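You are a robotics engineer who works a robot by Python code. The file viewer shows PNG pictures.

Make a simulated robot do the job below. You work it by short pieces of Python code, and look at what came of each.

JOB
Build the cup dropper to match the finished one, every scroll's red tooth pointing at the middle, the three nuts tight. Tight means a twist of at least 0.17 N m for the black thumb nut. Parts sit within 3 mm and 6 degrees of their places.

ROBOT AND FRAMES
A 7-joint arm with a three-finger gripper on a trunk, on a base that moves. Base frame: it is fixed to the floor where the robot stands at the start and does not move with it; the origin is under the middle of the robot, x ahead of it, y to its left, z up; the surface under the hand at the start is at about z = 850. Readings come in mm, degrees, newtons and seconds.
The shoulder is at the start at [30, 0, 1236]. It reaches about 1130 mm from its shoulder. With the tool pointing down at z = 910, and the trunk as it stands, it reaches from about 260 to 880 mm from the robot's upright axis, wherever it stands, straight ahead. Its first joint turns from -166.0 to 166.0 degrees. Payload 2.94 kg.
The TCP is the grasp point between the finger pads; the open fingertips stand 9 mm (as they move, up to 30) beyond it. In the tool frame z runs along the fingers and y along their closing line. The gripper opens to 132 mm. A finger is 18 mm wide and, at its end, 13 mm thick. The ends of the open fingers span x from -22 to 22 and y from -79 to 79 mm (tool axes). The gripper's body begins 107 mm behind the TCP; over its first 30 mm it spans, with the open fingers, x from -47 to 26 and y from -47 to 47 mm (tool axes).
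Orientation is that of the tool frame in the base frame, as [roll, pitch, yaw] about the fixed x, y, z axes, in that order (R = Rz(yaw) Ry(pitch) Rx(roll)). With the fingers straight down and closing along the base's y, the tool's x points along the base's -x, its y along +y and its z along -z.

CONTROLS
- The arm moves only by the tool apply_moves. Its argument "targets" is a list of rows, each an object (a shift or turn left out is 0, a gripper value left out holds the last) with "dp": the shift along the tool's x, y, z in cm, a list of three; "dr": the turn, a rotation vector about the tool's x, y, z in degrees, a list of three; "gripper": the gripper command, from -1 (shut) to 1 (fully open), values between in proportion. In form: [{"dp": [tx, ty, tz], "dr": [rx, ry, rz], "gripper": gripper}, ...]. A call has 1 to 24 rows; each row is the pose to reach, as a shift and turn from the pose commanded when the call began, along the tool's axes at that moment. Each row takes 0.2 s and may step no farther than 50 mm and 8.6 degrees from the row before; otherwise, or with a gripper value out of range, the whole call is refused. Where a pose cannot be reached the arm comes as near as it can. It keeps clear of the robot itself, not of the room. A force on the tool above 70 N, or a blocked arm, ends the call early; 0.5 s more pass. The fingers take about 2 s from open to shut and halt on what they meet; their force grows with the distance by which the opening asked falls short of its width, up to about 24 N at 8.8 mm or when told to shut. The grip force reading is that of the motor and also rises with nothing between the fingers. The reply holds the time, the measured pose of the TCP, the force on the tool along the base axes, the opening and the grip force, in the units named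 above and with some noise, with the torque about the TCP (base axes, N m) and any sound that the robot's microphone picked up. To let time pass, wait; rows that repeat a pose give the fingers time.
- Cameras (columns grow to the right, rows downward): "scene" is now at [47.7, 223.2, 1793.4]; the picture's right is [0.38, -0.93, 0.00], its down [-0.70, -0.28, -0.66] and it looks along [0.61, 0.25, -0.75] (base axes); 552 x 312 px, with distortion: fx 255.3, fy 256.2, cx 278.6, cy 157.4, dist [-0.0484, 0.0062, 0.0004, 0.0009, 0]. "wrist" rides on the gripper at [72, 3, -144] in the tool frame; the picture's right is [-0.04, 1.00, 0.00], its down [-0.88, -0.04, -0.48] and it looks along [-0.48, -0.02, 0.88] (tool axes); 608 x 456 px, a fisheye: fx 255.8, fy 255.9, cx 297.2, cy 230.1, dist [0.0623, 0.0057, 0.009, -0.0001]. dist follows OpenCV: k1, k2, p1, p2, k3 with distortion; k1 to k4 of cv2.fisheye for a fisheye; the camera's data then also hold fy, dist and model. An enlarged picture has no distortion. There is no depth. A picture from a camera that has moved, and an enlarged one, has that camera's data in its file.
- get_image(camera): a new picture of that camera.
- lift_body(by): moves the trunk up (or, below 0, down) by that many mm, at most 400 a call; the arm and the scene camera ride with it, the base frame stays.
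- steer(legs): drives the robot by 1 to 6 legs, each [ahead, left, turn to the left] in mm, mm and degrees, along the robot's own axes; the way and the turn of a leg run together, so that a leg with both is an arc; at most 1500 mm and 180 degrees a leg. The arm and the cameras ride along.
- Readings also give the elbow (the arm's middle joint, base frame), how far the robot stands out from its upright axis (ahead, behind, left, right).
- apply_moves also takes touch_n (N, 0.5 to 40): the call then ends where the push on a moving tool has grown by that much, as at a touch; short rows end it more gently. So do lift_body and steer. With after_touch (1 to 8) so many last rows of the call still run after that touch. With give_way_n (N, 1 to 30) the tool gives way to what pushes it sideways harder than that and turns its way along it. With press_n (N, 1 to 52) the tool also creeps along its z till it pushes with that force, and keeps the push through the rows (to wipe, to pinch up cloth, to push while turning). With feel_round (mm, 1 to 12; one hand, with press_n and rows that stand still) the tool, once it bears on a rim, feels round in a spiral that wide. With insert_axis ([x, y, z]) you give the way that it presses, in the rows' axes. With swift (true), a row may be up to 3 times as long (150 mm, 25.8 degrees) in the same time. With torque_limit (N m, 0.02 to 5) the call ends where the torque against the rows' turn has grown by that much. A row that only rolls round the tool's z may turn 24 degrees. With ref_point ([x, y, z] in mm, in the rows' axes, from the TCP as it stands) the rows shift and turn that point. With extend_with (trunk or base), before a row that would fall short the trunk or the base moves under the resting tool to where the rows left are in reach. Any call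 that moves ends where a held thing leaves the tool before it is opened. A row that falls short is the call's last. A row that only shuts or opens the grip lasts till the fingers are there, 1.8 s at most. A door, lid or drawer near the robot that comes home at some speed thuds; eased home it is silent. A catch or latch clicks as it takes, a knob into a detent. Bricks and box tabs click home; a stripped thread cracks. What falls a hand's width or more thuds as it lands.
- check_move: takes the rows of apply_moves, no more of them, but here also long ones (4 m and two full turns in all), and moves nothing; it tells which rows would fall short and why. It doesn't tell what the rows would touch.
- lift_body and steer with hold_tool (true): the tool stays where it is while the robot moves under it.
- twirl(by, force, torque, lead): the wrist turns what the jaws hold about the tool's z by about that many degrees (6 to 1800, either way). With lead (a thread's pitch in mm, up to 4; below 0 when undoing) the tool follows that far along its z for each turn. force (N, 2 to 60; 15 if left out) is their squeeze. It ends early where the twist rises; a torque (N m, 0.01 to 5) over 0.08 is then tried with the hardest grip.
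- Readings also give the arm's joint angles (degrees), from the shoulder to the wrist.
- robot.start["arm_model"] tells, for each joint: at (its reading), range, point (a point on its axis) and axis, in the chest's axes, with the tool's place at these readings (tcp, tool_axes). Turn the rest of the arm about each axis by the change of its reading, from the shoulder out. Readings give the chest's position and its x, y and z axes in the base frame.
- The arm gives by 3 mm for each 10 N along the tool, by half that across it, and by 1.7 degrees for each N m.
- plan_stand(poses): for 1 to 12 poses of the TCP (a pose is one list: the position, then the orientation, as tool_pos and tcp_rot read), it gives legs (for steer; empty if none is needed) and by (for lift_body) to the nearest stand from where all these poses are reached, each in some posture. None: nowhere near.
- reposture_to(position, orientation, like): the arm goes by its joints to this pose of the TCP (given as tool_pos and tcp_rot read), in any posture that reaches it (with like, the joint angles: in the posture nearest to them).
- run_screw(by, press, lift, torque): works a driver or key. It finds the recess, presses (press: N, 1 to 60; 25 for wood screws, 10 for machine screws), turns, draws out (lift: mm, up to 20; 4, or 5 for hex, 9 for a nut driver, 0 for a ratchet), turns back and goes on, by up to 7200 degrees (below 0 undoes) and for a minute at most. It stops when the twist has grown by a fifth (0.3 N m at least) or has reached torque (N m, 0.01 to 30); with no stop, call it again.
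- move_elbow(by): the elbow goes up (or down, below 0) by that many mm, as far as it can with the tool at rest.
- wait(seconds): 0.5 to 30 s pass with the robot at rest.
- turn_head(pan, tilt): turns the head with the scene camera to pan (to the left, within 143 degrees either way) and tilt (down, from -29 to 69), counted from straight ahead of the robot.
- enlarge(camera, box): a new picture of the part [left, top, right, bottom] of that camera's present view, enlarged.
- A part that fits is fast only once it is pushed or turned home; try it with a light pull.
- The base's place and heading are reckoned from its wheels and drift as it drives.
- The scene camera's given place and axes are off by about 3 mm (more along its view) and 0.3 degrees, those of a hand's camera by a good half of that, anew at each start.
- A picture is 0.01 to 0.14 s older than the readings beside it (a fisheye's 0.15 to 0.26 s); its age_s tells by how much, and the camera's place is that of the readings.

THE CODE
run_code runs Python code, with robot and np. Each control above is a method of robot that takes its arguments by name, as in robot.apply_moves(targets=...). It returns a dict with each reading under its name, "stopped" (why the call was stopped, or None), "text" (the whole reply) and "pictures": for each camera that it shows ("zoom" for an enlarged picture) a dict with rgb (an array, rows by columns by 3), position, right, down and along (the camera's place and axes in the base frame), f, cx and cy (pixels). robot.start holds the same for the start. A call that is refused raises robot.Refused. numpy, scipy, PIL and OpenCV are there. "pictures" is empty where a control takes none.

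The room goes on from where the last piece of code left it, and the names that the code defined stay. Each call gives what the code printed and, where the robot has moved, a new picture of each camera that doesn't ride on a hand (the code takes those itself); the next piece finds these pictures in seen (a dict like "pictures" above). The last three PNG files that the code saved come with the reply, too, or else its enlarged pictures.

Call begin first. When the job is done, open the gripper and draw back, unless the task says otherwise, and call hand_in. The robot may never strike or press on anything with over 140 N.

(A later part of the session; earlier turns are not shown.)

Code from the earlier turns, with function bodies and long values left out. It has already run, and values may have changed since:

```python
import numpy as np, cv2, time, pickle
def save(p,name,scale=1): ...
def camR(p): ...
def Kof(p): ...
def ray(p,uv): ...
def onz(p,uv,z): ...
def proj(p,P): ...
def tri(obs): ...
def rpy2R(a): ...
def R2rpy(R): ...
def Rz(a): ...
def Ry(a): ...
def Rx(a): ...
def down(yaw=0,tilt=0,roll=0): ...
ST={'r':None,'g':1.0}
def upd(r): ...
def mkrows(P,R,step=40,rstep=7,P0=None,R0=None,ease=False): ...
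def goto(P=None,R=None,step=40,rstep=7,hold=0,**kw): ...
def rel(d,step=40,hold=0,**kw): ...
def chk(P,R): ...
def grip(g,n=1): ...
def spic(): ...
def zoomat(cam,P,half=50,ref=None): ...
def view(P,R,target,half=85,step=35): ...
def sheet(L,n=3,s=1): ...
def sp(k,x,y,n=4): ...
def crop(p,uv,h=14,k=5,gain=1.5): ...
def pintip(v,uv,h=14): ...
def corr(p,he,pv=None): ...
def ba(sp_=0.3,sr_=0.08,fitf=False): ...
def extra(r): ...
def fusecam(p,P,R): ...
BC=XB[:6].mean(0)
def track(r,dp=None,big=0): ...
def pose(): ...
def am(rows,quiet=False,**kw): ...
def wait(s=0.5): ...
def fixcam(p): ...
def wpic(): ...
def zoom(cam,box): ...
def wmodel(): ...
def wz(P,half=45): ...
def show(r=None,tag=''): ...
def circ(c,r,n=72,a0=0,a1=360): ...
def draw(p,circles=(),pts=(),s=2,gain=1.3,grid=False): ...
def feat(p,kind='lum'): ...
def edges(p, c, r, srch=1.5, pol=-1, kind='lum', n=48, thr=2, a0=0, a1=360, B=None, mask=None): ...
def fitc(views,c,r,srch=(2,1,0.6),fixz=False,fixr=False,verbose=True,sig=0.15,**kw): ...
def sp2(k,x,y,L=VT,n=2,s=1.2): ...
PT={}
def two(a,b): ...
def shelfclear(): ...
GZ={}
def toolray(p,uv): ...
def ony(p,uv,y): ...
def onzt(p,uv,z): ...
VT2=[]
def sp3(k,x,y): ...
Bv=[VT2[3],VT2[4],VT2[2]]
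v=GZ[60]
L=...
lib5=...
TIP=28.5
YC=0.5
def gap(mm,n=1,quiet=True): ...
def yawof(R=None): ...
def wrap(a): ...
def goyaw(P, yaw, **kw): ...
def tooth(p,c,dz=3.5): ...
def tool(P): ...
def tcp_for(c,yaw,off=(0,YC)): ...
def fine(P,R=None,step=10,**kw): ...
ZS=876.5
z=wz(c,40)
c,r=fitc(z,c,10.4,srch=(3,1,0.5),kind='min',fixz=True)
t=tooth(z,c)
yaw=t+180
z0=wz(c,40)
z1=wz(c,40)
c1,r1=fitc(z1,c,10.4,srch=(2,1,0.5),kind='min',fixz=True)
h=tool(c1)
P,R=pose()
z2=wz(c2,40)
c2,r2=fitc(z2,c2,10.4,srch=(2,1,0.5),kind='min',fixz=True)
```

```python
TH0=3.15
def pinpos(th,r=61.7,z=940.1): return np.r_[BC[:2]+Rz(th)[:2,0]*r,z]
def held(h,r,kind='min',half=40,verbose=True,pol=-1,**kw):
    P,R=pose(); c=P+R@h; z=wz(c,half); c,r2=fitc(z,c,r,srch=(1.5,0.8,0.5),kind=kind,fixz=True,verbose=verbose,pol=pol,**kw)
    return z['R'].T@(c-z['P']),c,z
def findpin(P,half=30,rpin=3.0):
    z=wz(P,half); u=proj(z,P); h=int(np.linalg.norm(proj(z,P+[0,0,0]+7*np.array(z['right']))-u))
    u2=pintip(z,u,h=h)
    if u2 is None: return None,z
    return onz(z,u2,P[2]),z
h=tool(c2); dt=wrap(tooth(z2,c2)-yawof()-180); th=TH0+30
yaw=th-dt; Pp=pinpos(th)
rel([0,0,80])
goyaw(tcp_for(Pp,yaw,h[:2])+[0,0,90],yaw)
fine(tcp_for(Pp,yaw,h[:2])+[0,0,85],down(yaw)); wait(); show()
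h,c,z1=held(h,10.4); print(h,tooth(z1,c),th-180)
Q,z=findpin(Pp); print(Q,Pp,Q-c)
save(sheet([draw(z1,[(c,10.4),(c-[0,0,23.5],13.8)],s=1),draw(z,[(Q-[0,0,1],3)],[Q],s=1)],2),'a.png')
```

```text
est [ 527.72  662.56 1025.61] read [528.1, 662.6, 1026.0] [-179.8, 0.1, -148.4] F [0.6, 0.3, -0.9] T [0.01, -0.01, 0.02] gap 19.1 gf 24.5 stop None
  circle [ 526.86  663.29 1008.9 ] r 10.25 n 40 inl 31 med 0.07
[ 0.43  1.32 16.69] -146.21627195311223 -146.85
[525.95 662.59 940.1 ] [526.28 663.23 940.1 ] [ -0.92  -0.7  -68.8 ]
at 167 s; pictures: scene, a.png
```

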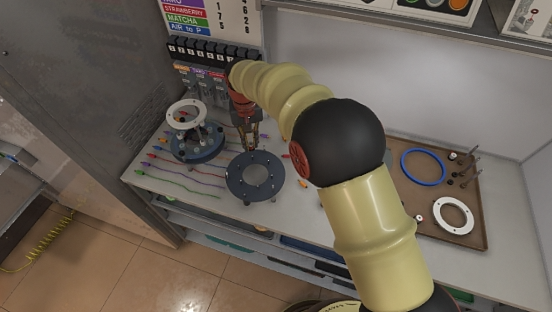

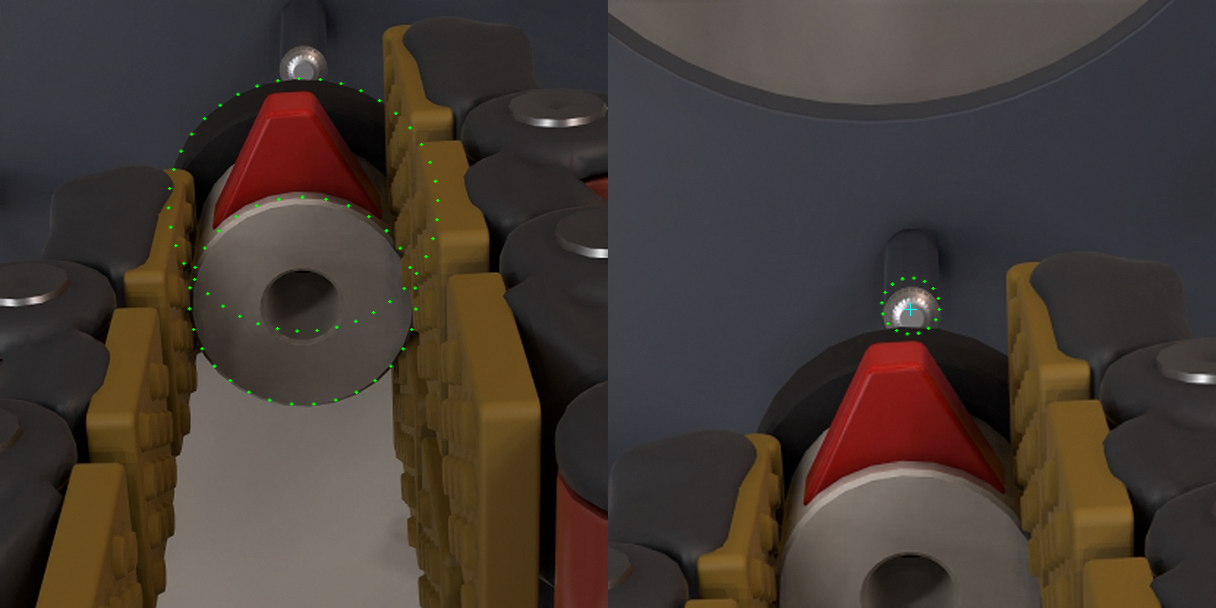

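```python
def relw(d,step=10,hold=1,**kw):
    P0,R0=pose(); rows=mkrows(P0+np.asarray(d,float),R0,step,7,P0,R0)
    assert len(rows)+hold<=24,len(rows)
    return am(rows+[rows[-1]]*hold,quiet=True,**kw)
relw(Rz(yaw)[:,0]*8+[0,0,-10]); wait()
h,c,z1=held(h,10.4); Q,z=findpin(Pp); print(Q,Pp,Q-c)
save(draw(z,[(Q-[0,0,1],3)],[Q],s=1),'a.png')
d=Q-c; 
relw([d[0],d[1],d[2]+23.5+4]); wait(); show()
r=relw([0,0,-29],step=1.6,hold=0,touch_n=3); wait(); show(r)
P,R=pose(); print('bottom z',(P+R@h)[2]-23.5)
h2,c,z2=held(h,10.4); print(h2,tooth(z2,c)); save(draw(z2,[(c,10.4)],s=1),'b.png')
```

```text
circle [534.33 667.46 999.29] r 10.27 n 41 inl 32 med 0.07
[527.18 662.61 940.1 ] [526.28 663.23 940.1 ] [ -7.15  -4.85 -59.19]
 est [527.87 661.83 984.53] read [527.3, 662.1, 985.0] [-179.8, 0.1, -148.4] F [-0.2, 0.1, -0.2] T [-0.01, 0.0, -0.01] gap 19.1 gf 23.9 stop None
 est [527.4 661.6 956.5] read [527.4, 661.6, 956.5] [-179.8, 0.1, -148.4] F [-0.7, 0.9, 0.1] T [-0.02, 0.0, 0.0] gap 19.1 gf 24.1 stop stopped in row 19: the force on the tool changed by as much as was asked; the commanded pose now lies on the row's line, as far along as the tool got
bottom z 916.1473878607023
  circle [527.37 662.41 939.65] r 10.45 n 46 inl 30 med 0.12
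[ 0.12  1.05 17.14] -147.6057346930913
at 175 s; pictures: scene, a.png, b.png
```

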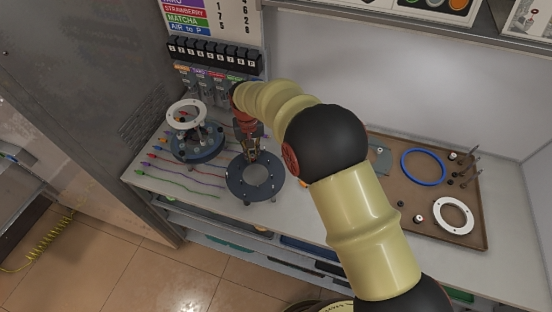

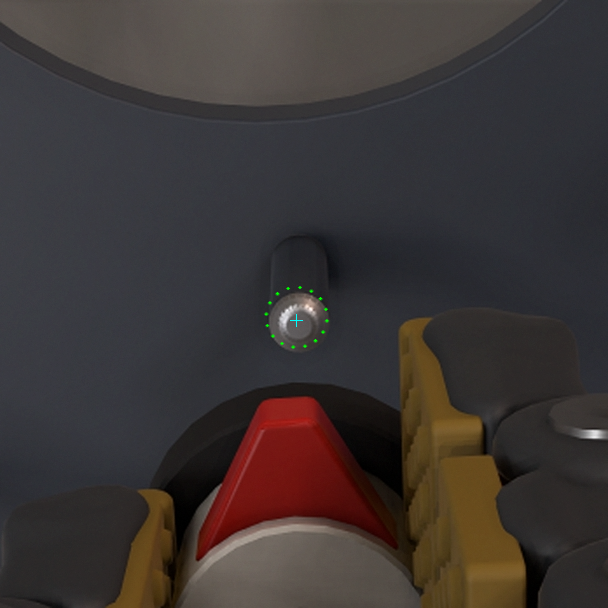

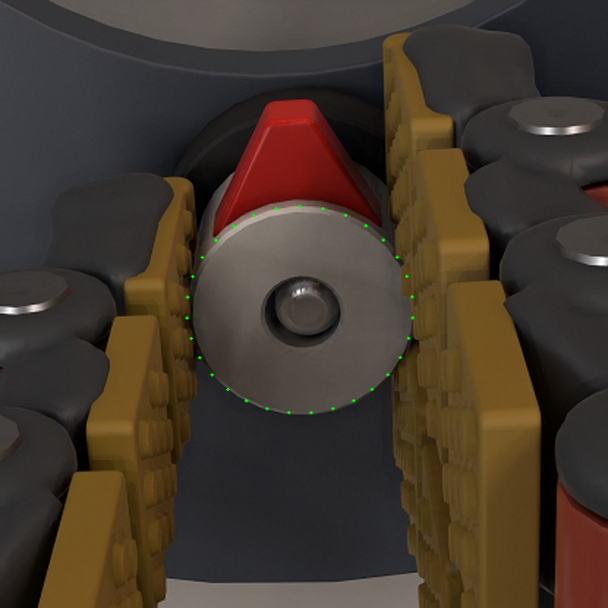

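```python
gap(30); relw([0,0,30],step=10); wait(); show()
def checkscroll(th,half=45):
    c=pinpos(th,z=941); z=wz(c,half); c,r=fitc(z,c,10.4,srch=(2.5,1,0.5),kind='min',fixz=True); t=tooth(z,c)
    print('scroll at',th,'off',c[:2]-pinpos(th)[:2],'tooth err %.1f'%wrap(t-th-180)); return draw(z,[(c,r)],[c+Rz(th+180)@[17,0,-3.5]],s=1)
save(checkscroll(th),'a.png')
```

```text
est [527.78 661.8  987.05] read [527.3, 662.1, 987.3] [-179.8, 0.0, -148.4] F [0.0, 1.0, 0.1] T [0.01, 0.01, 0.0] gap 30.7 gf 0.0 stop None
  circle [526.58 661.82 941.  ] r 10.56 n 48 inl 43 med 0.09
scroll at 33.15 off [ 0.3  -1.41] tooth err -1.0
at 178 s; pictures: scene, a.png
```

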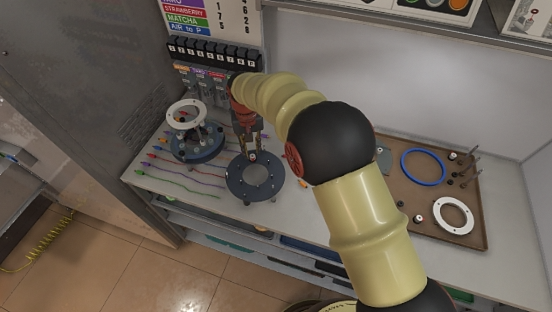

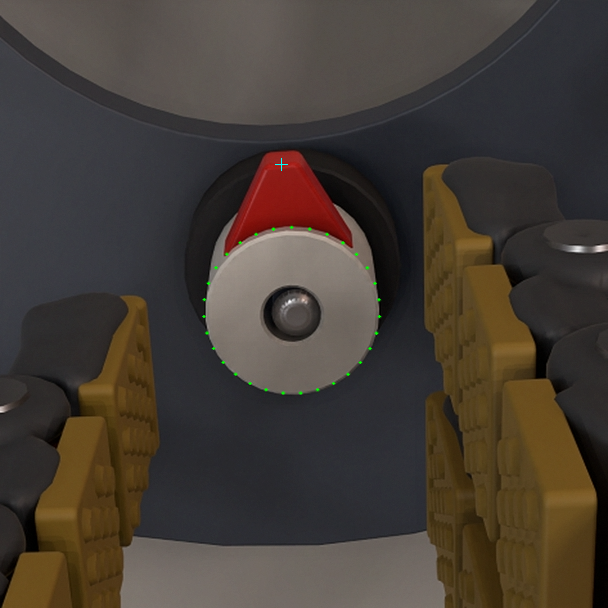

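```python
def pick_scroll(n,yaw,flip=False,g=31,depth=12.5,zt=1010):
    c=PT[n][0].copy(); c[2]=ZS
    P,R=pose(); goto([P[0],P[1],max(P[2],1010)]) if P[1]>450 else None
    gap(g)
    goyaw(np.r_[tcp_for(c,yaw)[:2],zt],yaw)
    fine(tcp_for(c,yaw)+[0,0,TIP+16],down(yaw),step=20); wait()
    z=wz(c,40); c,r=fitc(z,c,10.4,srch=(3,1,0.5),kind='min',fixz=True); t=tooth(z,c)
    assert abs(r-10.4)<0.35 and np.linalg.norm(c[:2]-PT[n][0][:2])<4
    y2=t if flip else t+180; assert abs(wrap(y2-yaw))<15
    r=fine(tcp_for(c,y2,(0,0.9))+[0,0,TIP-depth],down(y2),step=8,touch_n=5); assert not r['stopped']
    gap(0); r=wait(); show()
    assert 17.5<r['finger_gap']<21
    h=tool(c); h[:2]=[0.3,1.1]
    relw([0,0,50],step=15); wait()
    h,c,z=held(h,10.35); dt=wrap(tooth(z,c)-yawof()-(0 if flip else 180)); print('held',h,'dt',dt)
    return h,dt,draw(z,[(c,10.4),(c-[0,0,23.5],13.8)],s=1)
def place_scroll(th,h,dt,flip=False):
    yaw=th-dt+(180 if flip else 0); Pp=pinpos(th); ims=[]
    P,R=pose(); goto([P[0],P[1],1030])
    goyaw(tcp_for(Pp,yaw,h[:2])+[0,0,92]+Rz(yaw)[:,0]*8,yaw)
    fine(tcp_for(Pp,yaw,h[:2])+[0,0,76]+Rz(yaw)[:,0]*8,down(yaw)); wait()
    h,c,z1=held(h,10.35); Q,z=findpin(Pp); print('pin',Q,Q-Pp,'tooth err',wrap(tooth(z1,c)-th-180))
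    ims.append(draw(z,[(Q-[0,0,1],2.7)],[Q],s=1))
    assert np.linalg.norm(Q-Pp)<2.5
    d=Q-c; relw([d[0],d[1],d[2]+23.5+4]); wait()
    r=relw([0,0,-29],step=1.6,hold=0,touch_n=3); wait(); show(r)
    P,R=pose(); zb=(P+R@h)[2]-23.5; print('bottom z',zb)
    h2,c,z2=held(h,10.35); ims.append(draw(z2,[(c,10.4)],s=1))
    if zb<918.5:
        gap(30); relw([0,0,30],step=10); wait(); ims.append(checkscroll(th))
    else: print('NOT SEATED')
    return ims
h,dt,im=pick_scroll('sB',93)
ims=place_scroll(TH0+90,h,dt)
save(sheet([im]+ims,4,0.62),'a.png')
```

```text
circle [526.18 223.89 876.5 ] r 10.42 n 48 inl 45 med 0.03
 est [527.1  223.49 892.55] read [527.5, 223.3, 891.9] [180.0, 0.0, -86.7] F [0.1, 0.2, 0.4] T [0.0, -0.01, 0.02] gap 19.7 gf 24.3 stop None
  circle [526.54 224.43 926.21] r 10.33 n 48 inl 38 med 0.09
held [-0.29  1.17 15.88] dt 1.0819863542077428
  circle [ 471.08  698.75 1000.11] r 10.50 n 48 inl 34 med 0.11
pin [471.09 690.76 940.1 ] [-0.15 -0.33  0.  ] tooth err 0.21252498128524167
 est [473.7 691.  977. ] read [473.7, 691.0, 977.0] [-179.8, -0.2, -88.3] F [-0.2, 2.1, -1.5] T [0.05, 0.0, 0.0] gap 19.7 gf 23.7 stop stopped in row 7: the force on the tool changed by as much as was asked; the commanded pose now lies on the row's line, as far along as the tool got
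bottom z 937.172422930755
  circle [471.79 691.39 960.67] r 10.59 n 48 inl 30 med 0.18
NOT SEATED
at 201 s; pictures: scene, a.png
```

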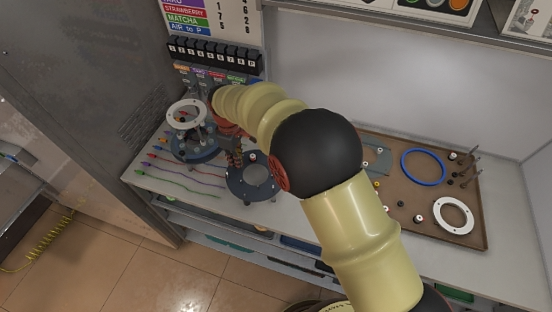

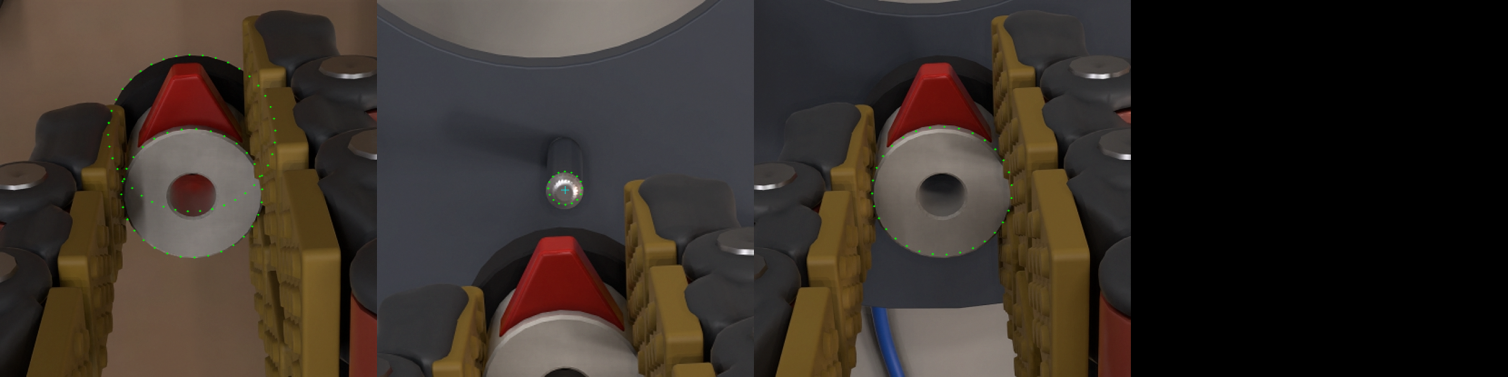

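```python
r=wait(1.5); show(r)
h2,c,z2=held(h,10.35); print(h,h2)
c3,_=fitc(z2,c,3.5,srch=(1,0.5),kind='min',pol=1,fixz=True); print(tool(c3))
save(draw(z2,[(c,10.4),(c-[0,0,23.5],13.8)],s=2),'a.png')
```

```text
est [473.08 690.95 978.  ] read [473.8, 691.0, 977.1] [-179.8, -0.2, -88.3] F [-1.7, 1.3, -0.5] T [0.02, 0.01, -0.01] gap 19.7 gf 24.1 stop None
  circle [471.79 690.73 962.11] r 10.48 n 48 inl 27 med 0.21
[-0.29  1.17 15.88] [ 0.12  1.36 15.88]
  circle [471.82 691.18 962.11] r 3.47 n 48 inl 39 med 0.02
[-0.32  1.31 15.88]
at 202 s; pictures: scene, a.png
```

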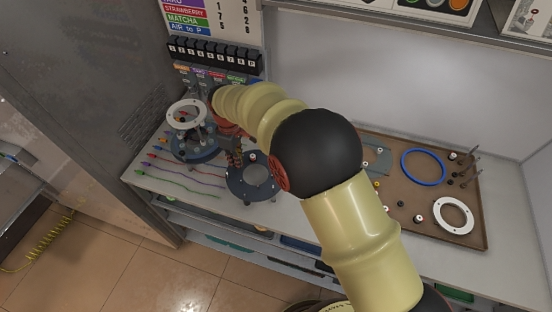

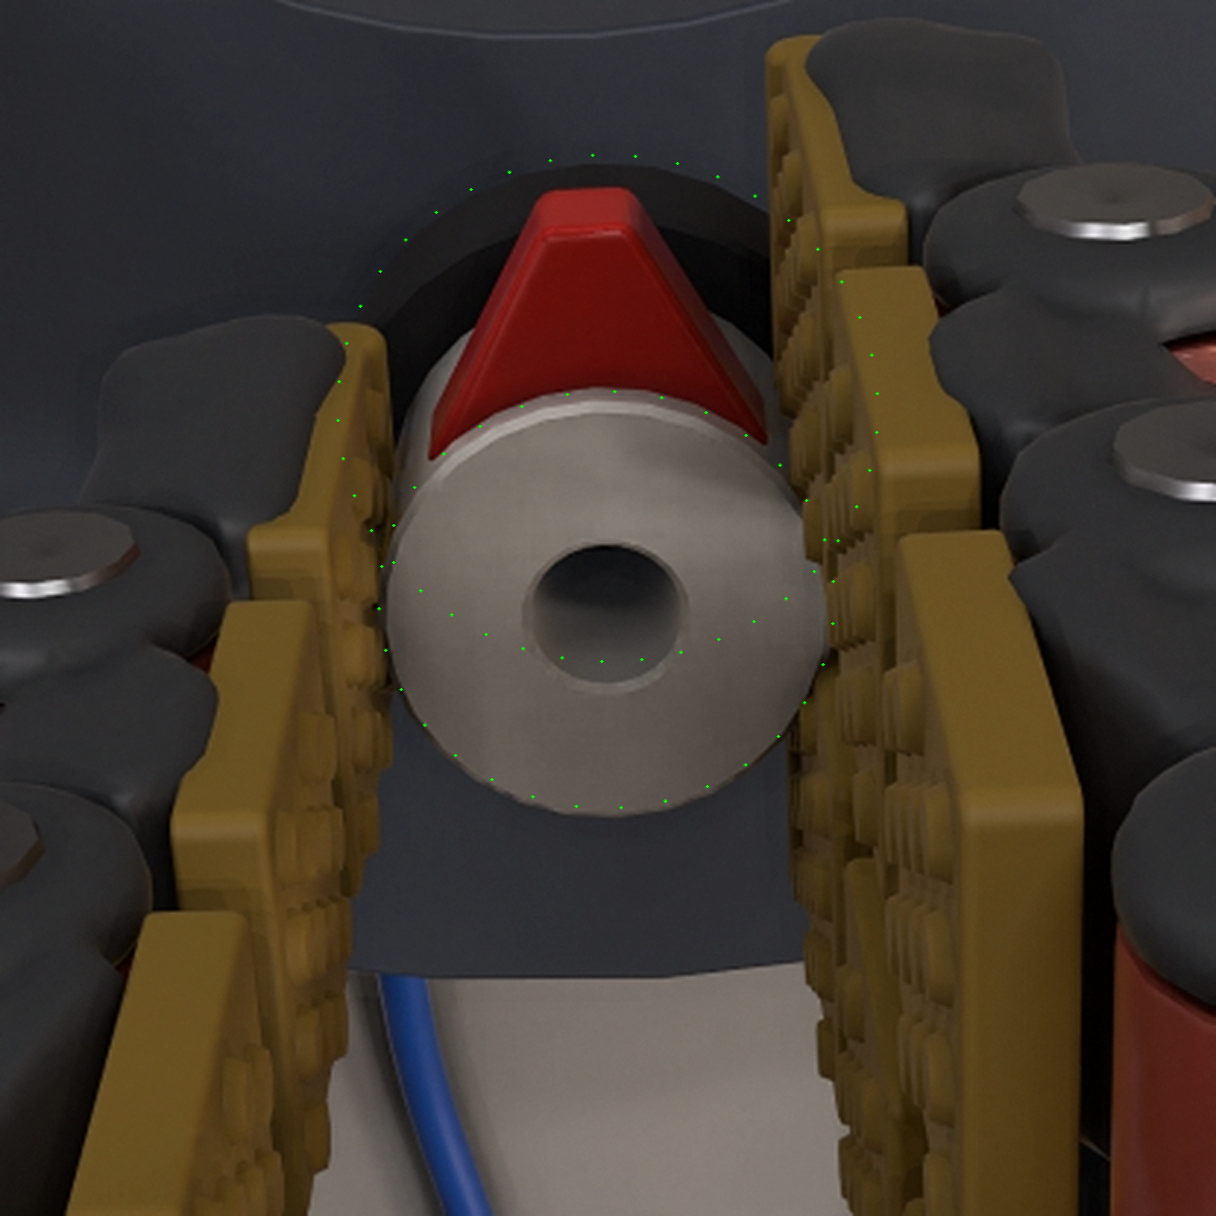

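```python
def force(s=0.8): 
    r=wait(s); return np.array(r['wrist_force'],float)
def descend(ztcp,over=1.5,touch=3.5,tries=5,step=1.5,tol=1.5):
    # lower until the TCP is at ztcp; ease along side loads
    for i in range(tries):
        P,R=pose(); dz=ztcp-over-P[2]
        if dz>-0.3: return True
        r=relw([0,0,max(dz,-step*22)],step=step,hold=0,touch_n=touch); F=force(); P,R=pose()
        print('  z %.1f (aim %.1f)'%(P[2],ztcp),'F',F,'T',ST['r']['ft_torque'],'touch' if r['stopped'] else '')
        if P[2]<ztcp+tol: return True
        if not r['stopped']: continue
        fs=np.linalg.norm(F[:2])
        if fs>0.9: relw(np.r_[F[:2]*(0.15+0.2/fs),0],hold=1)
        elif F[2]>1.5: return False
    return False
relw([-0.45,0.35,0]); print(force())
ok=descend(917+23.5+h[2]); print(ok)
h2,c,z2=held(h,10.35); ims=[draw(z2,[(c,10.4)],s=1)]
if ok:
    gap(30); relw([0,0,30],step=10); wait(); ims.append(checkscroll(TH0+90))
save(sheet(ims,2,0.8),'a.png')
```

```text
[-2.   1.9 -0.8]
  z 955.0 (aim 956.4) F [ 0.8 -0.1  2. ] T [0.0, -0.03, -0.03] 
True
  circle [471.52 690.76 939.07] r 10.56 n 47 inl 32 med 0.17
  circle [471.54 690.1  941.  ] r 10.57 n 48 inl 43 med 0.09
scroll at 93.15 off [ 0.3  -0.99] tooth err -1.7
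at 210 s; pictures: scene, a.png
```

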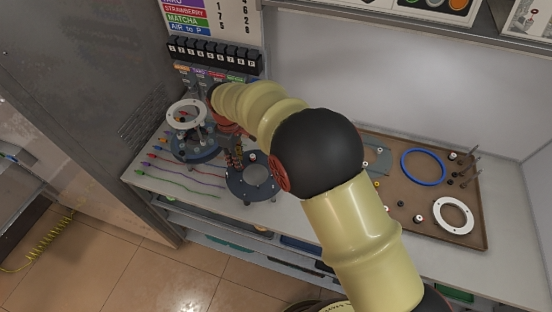

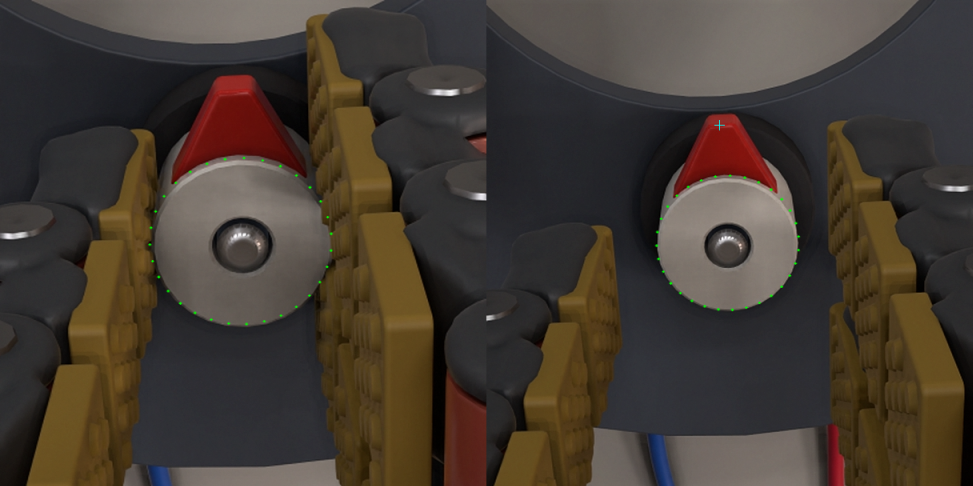

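```python
def heldbore(h,rb=3.48,ro=10.35,kind='min'):
    h1,c,z=held(h,ro,kind=kind,verbose=False)
    c2,r2=fitc(z,c,rb,srch=(1,0.5),kind=kind,pol=1,fixz=True,verbose=False)
    if c2 is not None and np.linalg.norm(c2-c)<0.8 and abs(r2-rb)<0.25: c=c2
    else: print('  bore fit off',c2,r2)
    return z['R'].T@(c-z['P']),c,z
def place_scroll(th,h,dt,flip=False):
    yaw=th-dt+1+(180 if flip else 0); Pp=pinpos(th); ims=[]
    P,R=pose(); goto([P[0],P[1],1030 if P[0]<650 else 1000])
    if P[0]>=650: goto([600,max(P[1],100),1030])
    goyaw(tcp_for(Pp,yaw,h[:2])+[0,0,92]+Rz(yaw)[:,0]*8,yaw)
    fine(tcp_for(Pp,yaw,h[:2])+[0,0,76]+Rz(yaw)[:,0]*8,down(yaw)); wait()
    h,c,z1=heldbore(h); Q,z=findpin(Pp); print('pin',Q,Q-Pp,'tooth err',wrap(tooth(z1,c)-th-180))
    ims.append(draw(z,[(Q-[0,0,1],2.7)],[Q],s=1))
    assert np.linalg.norm(Q-Pp)<2.5
    d=Q-c; relw([d[0],d[1],d[2]+23.5+4]); wait()
    ok=descend(916.5+23.5+h[2])
    h2,c,z2=held(h,10.35,verbose=False); ims.append(draw(z2,[(c,10.4)],s=1))
    if ok:
        gap(30); relw([0,0,30],step=10); wait(); ims.append(checkscroll(th))
    else: print('NOT SEATED')
    return ims
h,dt,im=pick_scroll('sC',93)
ims=place_scroll(TH0-30,h,dt)
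save(sheet([im]+ims,4,0.62),'a.png')
```

```text
circle [530.76 165.42 876.5 ] r 10.45 n 48 inl 46 med 0.02
 est [531.29 165.64 892.57] read [531.4, 165.9, 892.5] [-179.9, 0.1, -86.9] F [0.2, 0.1, 1.1] T [-0.01, 0.0, 0.03] gap 19.8 gf 24.0 stop None
  circle [529.71 165.5  927.31] r 10.29 n 47 inl 36 med 0.11
held [ 0.11  1.21 16.24] dt 1.017083382456633
pin [529.44 602.2  940.1 ] [-0.23  0.57  0.  ] tooth err -91.94578020894531
  z 956.6 (aim 956.2) F [ 0.   0.1 -0.9] T [0.01, 0.02, -0.01] touch
  circle [528.74 602.14 941.  ] r 10.51 n 48 inl 38 med 0.11
scroll at -26.85 off [-0.93  0.51] tooth err 0.7
at 240 s; pictures: scene, a.png
```

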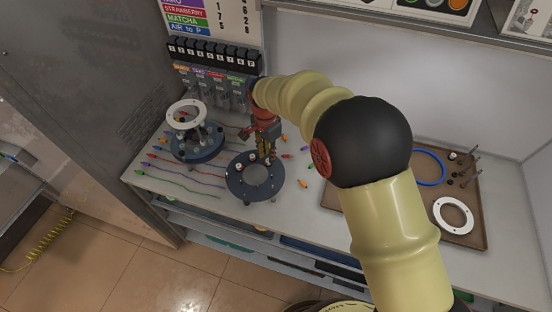

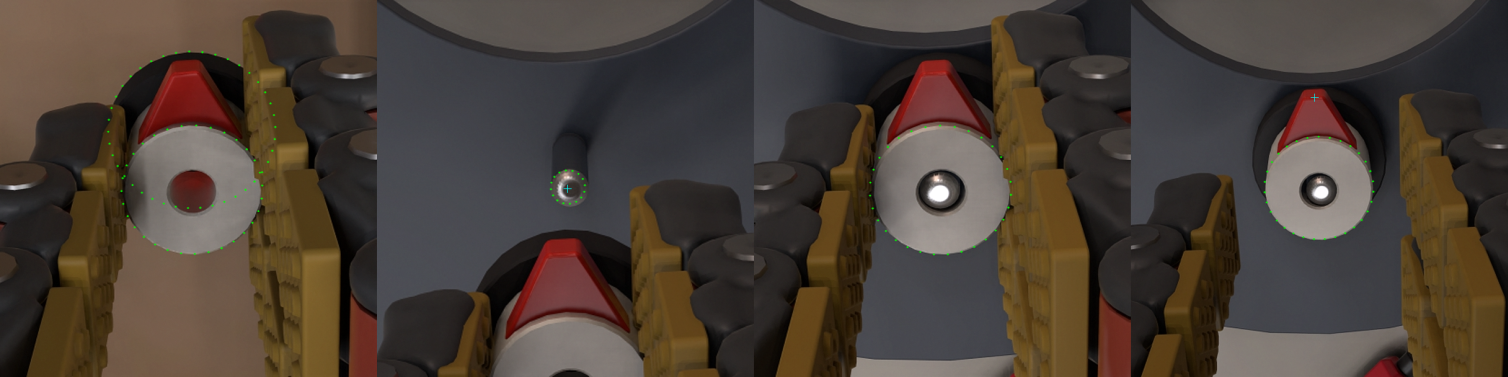

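```python
def tooth(p,c,dz=3.5,near=None):
    a=p['rgb'].astype(float); m=(a[...,0]>1.45*a[...,1])&(a[...,2]>0.8*a[...,1])&(a[...,0]>1.3*a[...,2])&(a[...,0]>40)
    m=cv2.morphologyEx(m.astype(np.uint8),cv2.MORPH_OPEN,np.ones((2,2)))
    uv=np.argwhere(m)[:,::-1]
    if len(uv)<10: return None
    Q=onz(p,uv,c[2]-dz)[:,:2]-c[:2]; r=np.linalg.norm(Q,axis=1); k=(r>12.5)&(r<20)
    if near is None and 'R' in p:
        k&=np.abs(Q@p['R'][:2,1])<9
    elif near is not None: k&=np.abs(wrap(np.degrees(np.arctan2(Q[:,1],Q[:,0]))-near))<40
    if k.sum()<10: return None
    d=Q[k].mean(0); return np.degrees(np.arctan2(d[1],d[0]))
print(checkscroll(TH0-30).shape)
h,dt,im=pick_scroll('sD',93)
ims=place_scroll(TH0-90,h,dt)
save(sheet([im]+ims,4,0.62),'a.png')
```

```text
circle [528.72 602.16 941.  ] r 10.54 n 48 inl 37 med 0.09
scroll at -26.85 off [-0.95  0.54] tooth err 0.3
(608, 608, 3)
  circle [537.17  49.43 876.5 ] r 10.39 n 48 inl 45 med 0.02
 est [537.41  49.82 892.76] read [536.8, 50.2, 892.9] [179.8, 0.0, -84.2] F [0.9, -0.2, 0.4] T [0.02, -0.01, -0.02] gap 19.3 gf 23.7 stop None
  circle [536.6   49.11 926.56] r 10.32 n 48 inl 33 med 0.12
held [ 0.65  1.17 16.46] dt -1.0883028714004013
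  bore fit off [479.35 560.07 999.03] 3.7630944321752913
pin [478.69 567.19 940.1 ] [ 0.67 -0.69  0.  ] tooth err 3.5577038863176824
  z 979.5 (aim 956.6) F [-0.1  1.2 -0.1] T [0.06, 0.01, 0.0] touch
  z 979.2 (aim 956.6) F [ 0.1  0.4 -0.1] T [0.03, 0.01, 0.01] touch
  z 979.3 (aim 956.6) F [ 0.2  1.2 -0.5] T [0.06, 0.0, 0.03] touch
  z 956.6 (aim 956.6) F [-1.7  1.6 -0.3] T [0.09, 0.06, 0.0] touch
  circle [478.4  567.64 941.  ] r 10.43 n 48 inl 39 med 0.02
scroll at -86.85 off [ 0.38 -0.24] tooth err 1.4
at 280 s; pictures: scene, a.png
```

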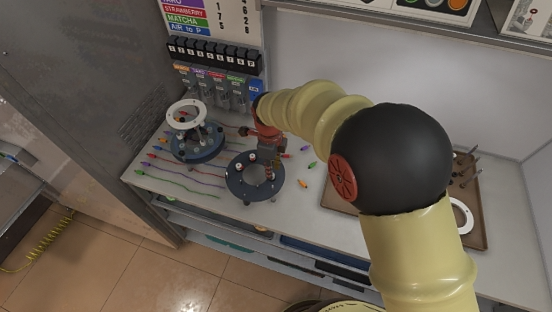

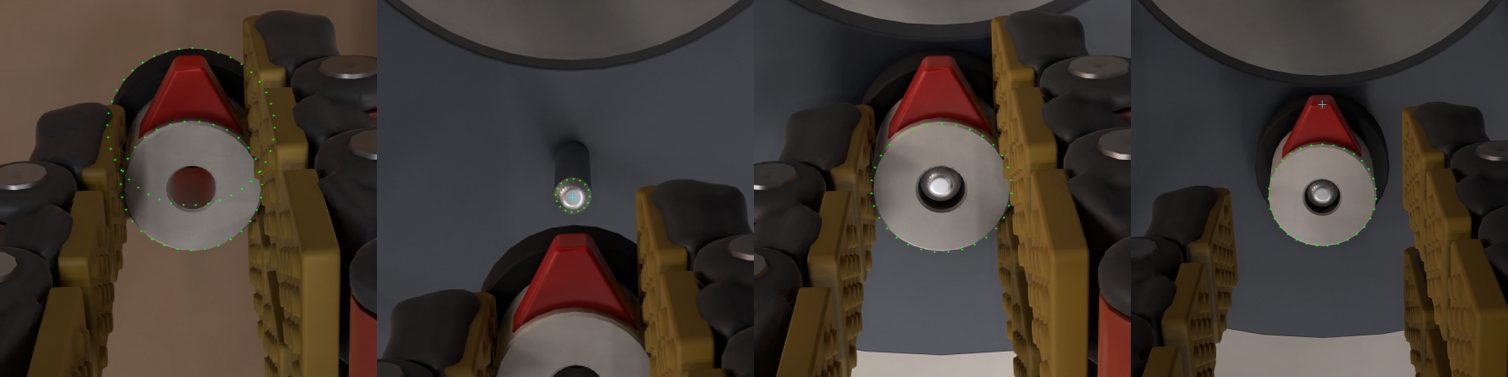

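```python
v=VT2[3]
print(onz(v,np.array([(10,1168),(600,1120),(1200,1070)])/2,850))
print(onz(v,np.array([(10,1110),(600,1060),(1200,1012)])/2,868))
v=VT2[4]; c=PT['sF'][0]; print(tooth(VT2[3],c,near=0),tooth(VT2[4],c,near=0))
save(draw(VT2[4],s=2),'a.png')
z=zoom('scene',[430,130,520,210]); save(z,'b.png',2)
```

```text
[[ 944.21 -124.9   850.  ]
 [ 931.67   67.53  850.  ]
 [ 919.    253.97  850.  ]]
[[ 899.18 -104.99  868.  ]
 [ 887.56   69.79  868.  ]
 [ 877.37  239.29  868.  ]]
17.856364193034025 21.061056909214184
at 280 s; pictures: a.png, b.png
```

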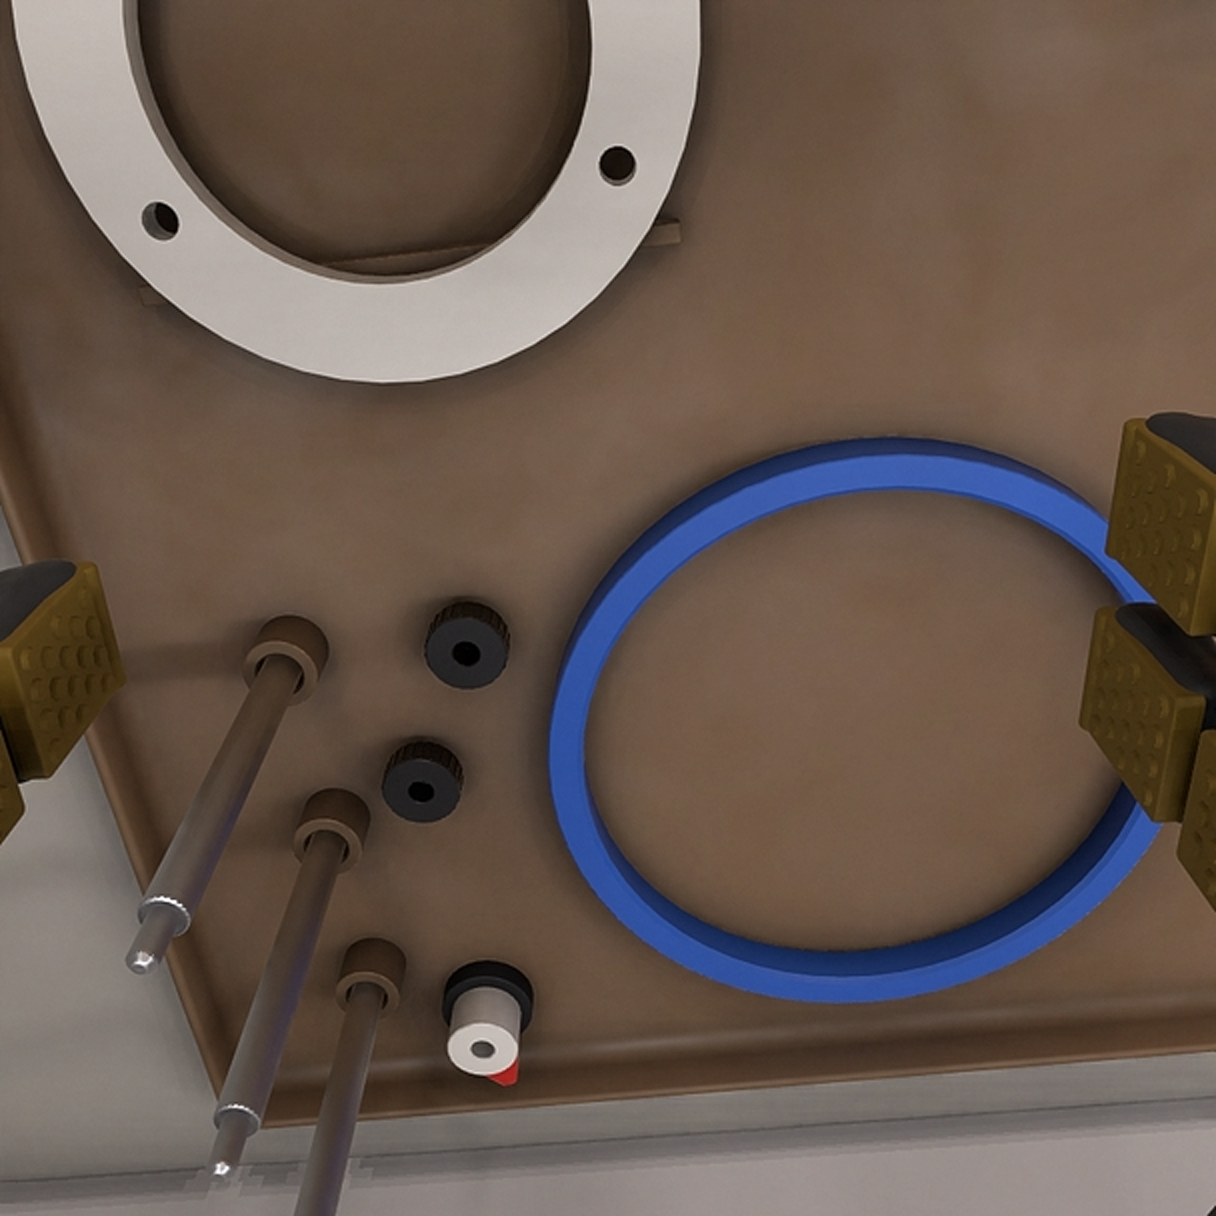

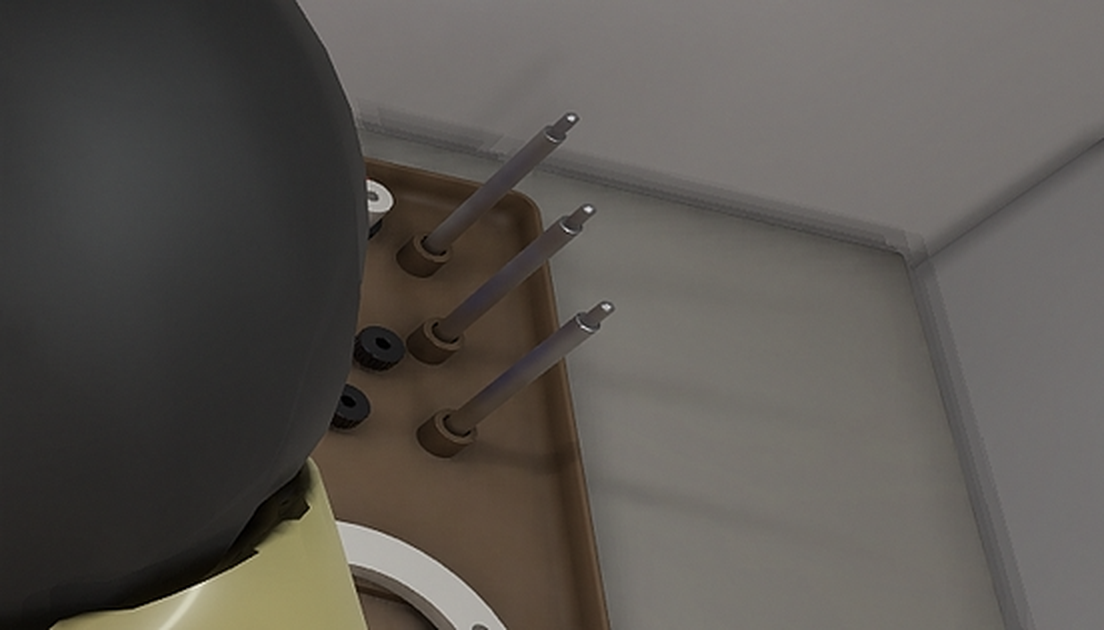

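```python
P,R=pose(); goto([P[0],P[1],1030]); gap(31)
goyaw([640,120,1000],19)
for Q in ([862,10,945],[862,-64,925],[862,-64,890]): chk(Q,down(19))
goto([800,40,960],down(19),step=30); print(shelfclear())
goto([863,10,935],down(19),step=20,touch_n=6); print(shelfclear()); show()
c=PT['sF'][0].copy(); c[2]=ZS
w=wpic(); save(w,'a.png',2)
```

```text
every row is in reach
every row is in reach
every row is in reach
42
70
 est [863.27   9.73 934.62] read [863.5, 9.5, 934.3] [-179.9, 0.1, -161.1] F [-0.3, 0.1, -0.4] T [-0.01, -0.01, -0.03] gap 30.6 gf 0.0 stop None
at 292 s; pictures: scene, a.png
```

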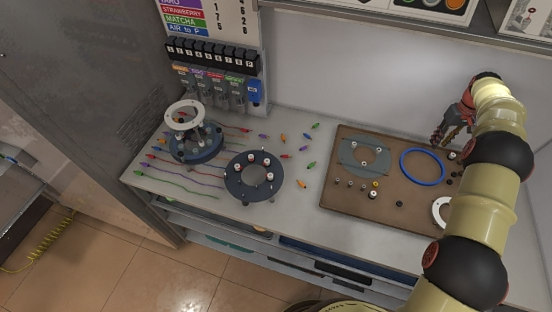

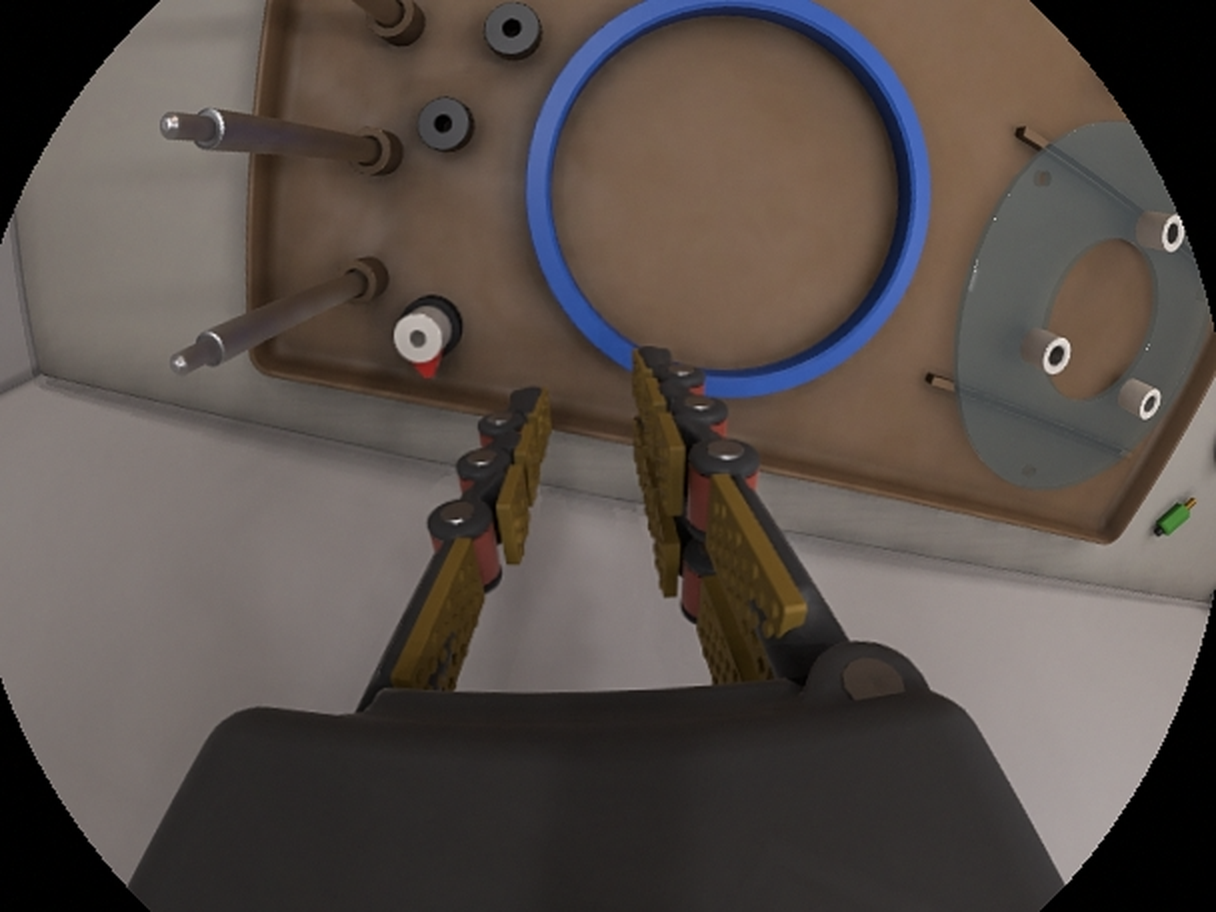

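```python
W1=w
print('r2 top',tri([(w,np.array((181,362))/2),(z,np.array((571,118))/2)]), 'r1 top',tri([(w,np.array((171,125))/2),(VT2[4],np.array((221,1168))/2)]))
r=fine(tcp_for(c,19)+[0,0,TIP+16],down(19),step=10,touch_n=4); wait(); show()
z=wz(c,40); c,r=fitc(z,c,10.4,srch=(3,1,0.5),kind='min',fixz=True); t=tooth(z,c); print(t)
save(draw(z,[(c,r)],[c+Rz(t)@[17,0,-3.5]],s=1),'a.png'); save(wpic(),'b.png',1.5)
```

```text
r2 top (array([ 850.12, -102.2 ,  971.08]), array([0.44, 0.44])) r1 top (array([ 793.12, -102.01,  976.69]), array([0.02, 0.02]))
 est [862.99 -65.44 921.04] read [863.6, -66.2, 921.1] [179.9, 0.0, -160.9] F [-0.5, 0.4, -1.3] T [0.01, 0.0, 0.0] gap 30.6 gf 0.0 stop None
  circle [863.48 -64.84 876.5 ] r 10.47 n 48 inl 46 med 0.02
23.05171524481156
at 296 s; pictures: scene, a.png, b.png
```

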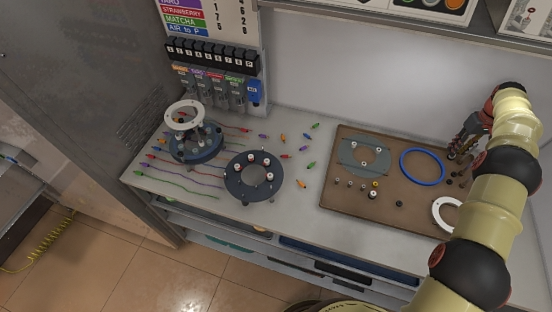

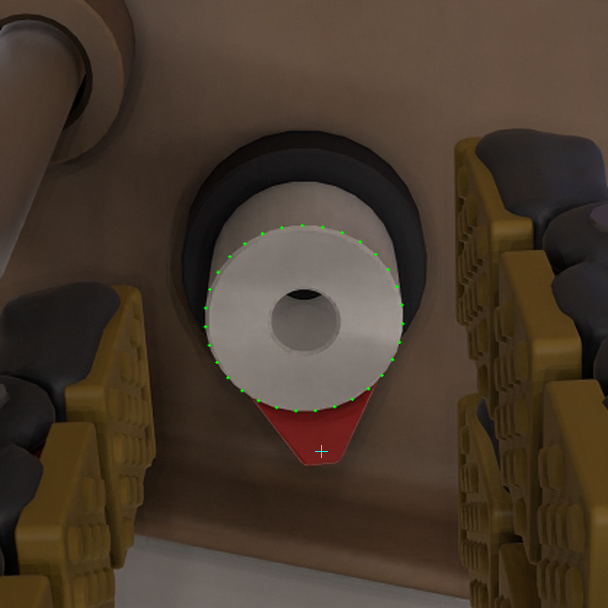

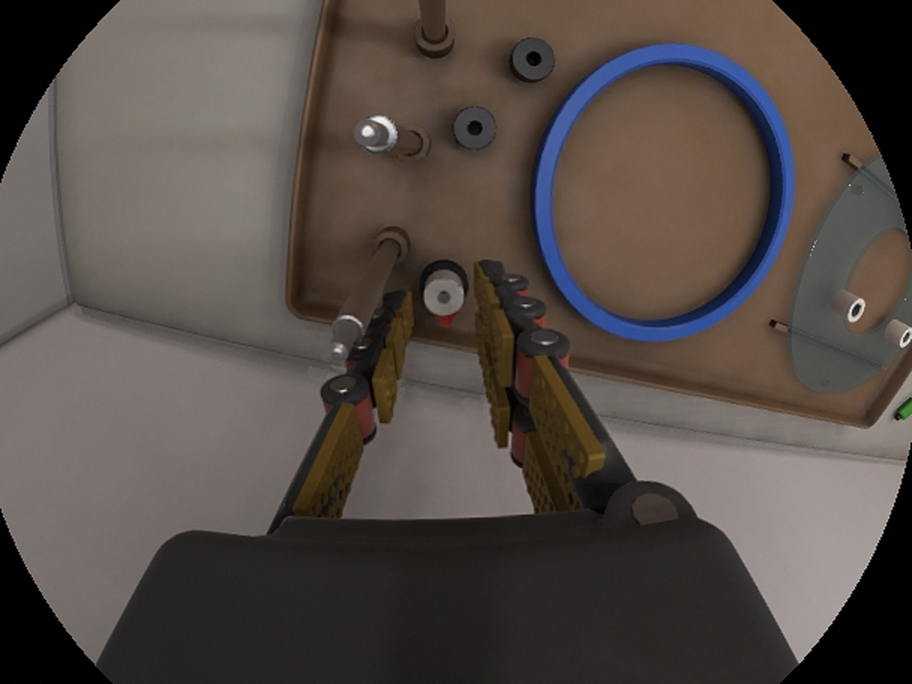

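```python
y2=t
r=fine(tcp_for(c,y2,(0,0.9))+[0,0,TIP-12.5],down(y2),step=6,touch_n=4); show(); assert not r['stopped']
gap(0); r=wait(); show()
h=tool(c); h[:2]=[0.3,1.1]
relw([0,0,40],step=15); wait()
h,c,z=held(h,10.35); dt=wrap(tooth(z,c)-yawof()); print('held',h,'dt',dt); im=draw(z,[(c,10.4),(c-[0,0,23.5],13.8)],s=1)
relw([0,75,0],step=20,touch_n=5); goto([780,50,965],step=30); goto([640,120,1000],step=30); show()
ims=place_scroll(TH0+150,h,dt,flip=True)
save(sheet([im]+ims,4,0.62),'a.png')
```

```text
est [863.79 -66.09 892.43] read [863.7, -66.9, 892.3] [179.9, 0.2, -156.8] F [0.1, 0.4, 0.4] T [0.0, 0.0, 0.0] gap 30.6 gf 0.1 stop None
 est [864.11 -66.   892.42] read [864.8, -65.8, 892.4] [179.8, 0.2, -156.8] F [-0.1, 0.3, -0.1] T [0.0, 0.02, -0.01] gap 19.8 gf 24.3 stop None
  circle [863.95 -63.9  916.21] r 10.38 n 48 inl 36 med 0.06
held [-0.25  1.35 16.18] dt -0.9639282770868363
 est [639.2  120.53 999.6 ] read [638.8, 120.8, 999.4] [179.9, 0.2, -156.8] F [-0.4, -0.2, 0.3] T [0.0, 0.01, -0.01] gap 19.8 gf 23.9 stop None
pin [419.02 657.88 940.1 ] [-0.56  0.52  0.  ] tooth err 1.681897264541476
  z 977.9 (aim 956.3) F [-0.2  0.4 -0.1] T [-0.01, -0.01, 0.04] touch
  z 957.5 (aim 956.3) F [ 1.8 -1.8 -0.2] T [-0.04, -0.03, -0.04] touch
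  circle [418.92 658.44 941.  ] r 10.41 n 48 inl 43 med 0.03
scroll at 153.15 off [-0.65  1.08] tooth err 2.2
at 327 s; pictures: scene, a.png
```

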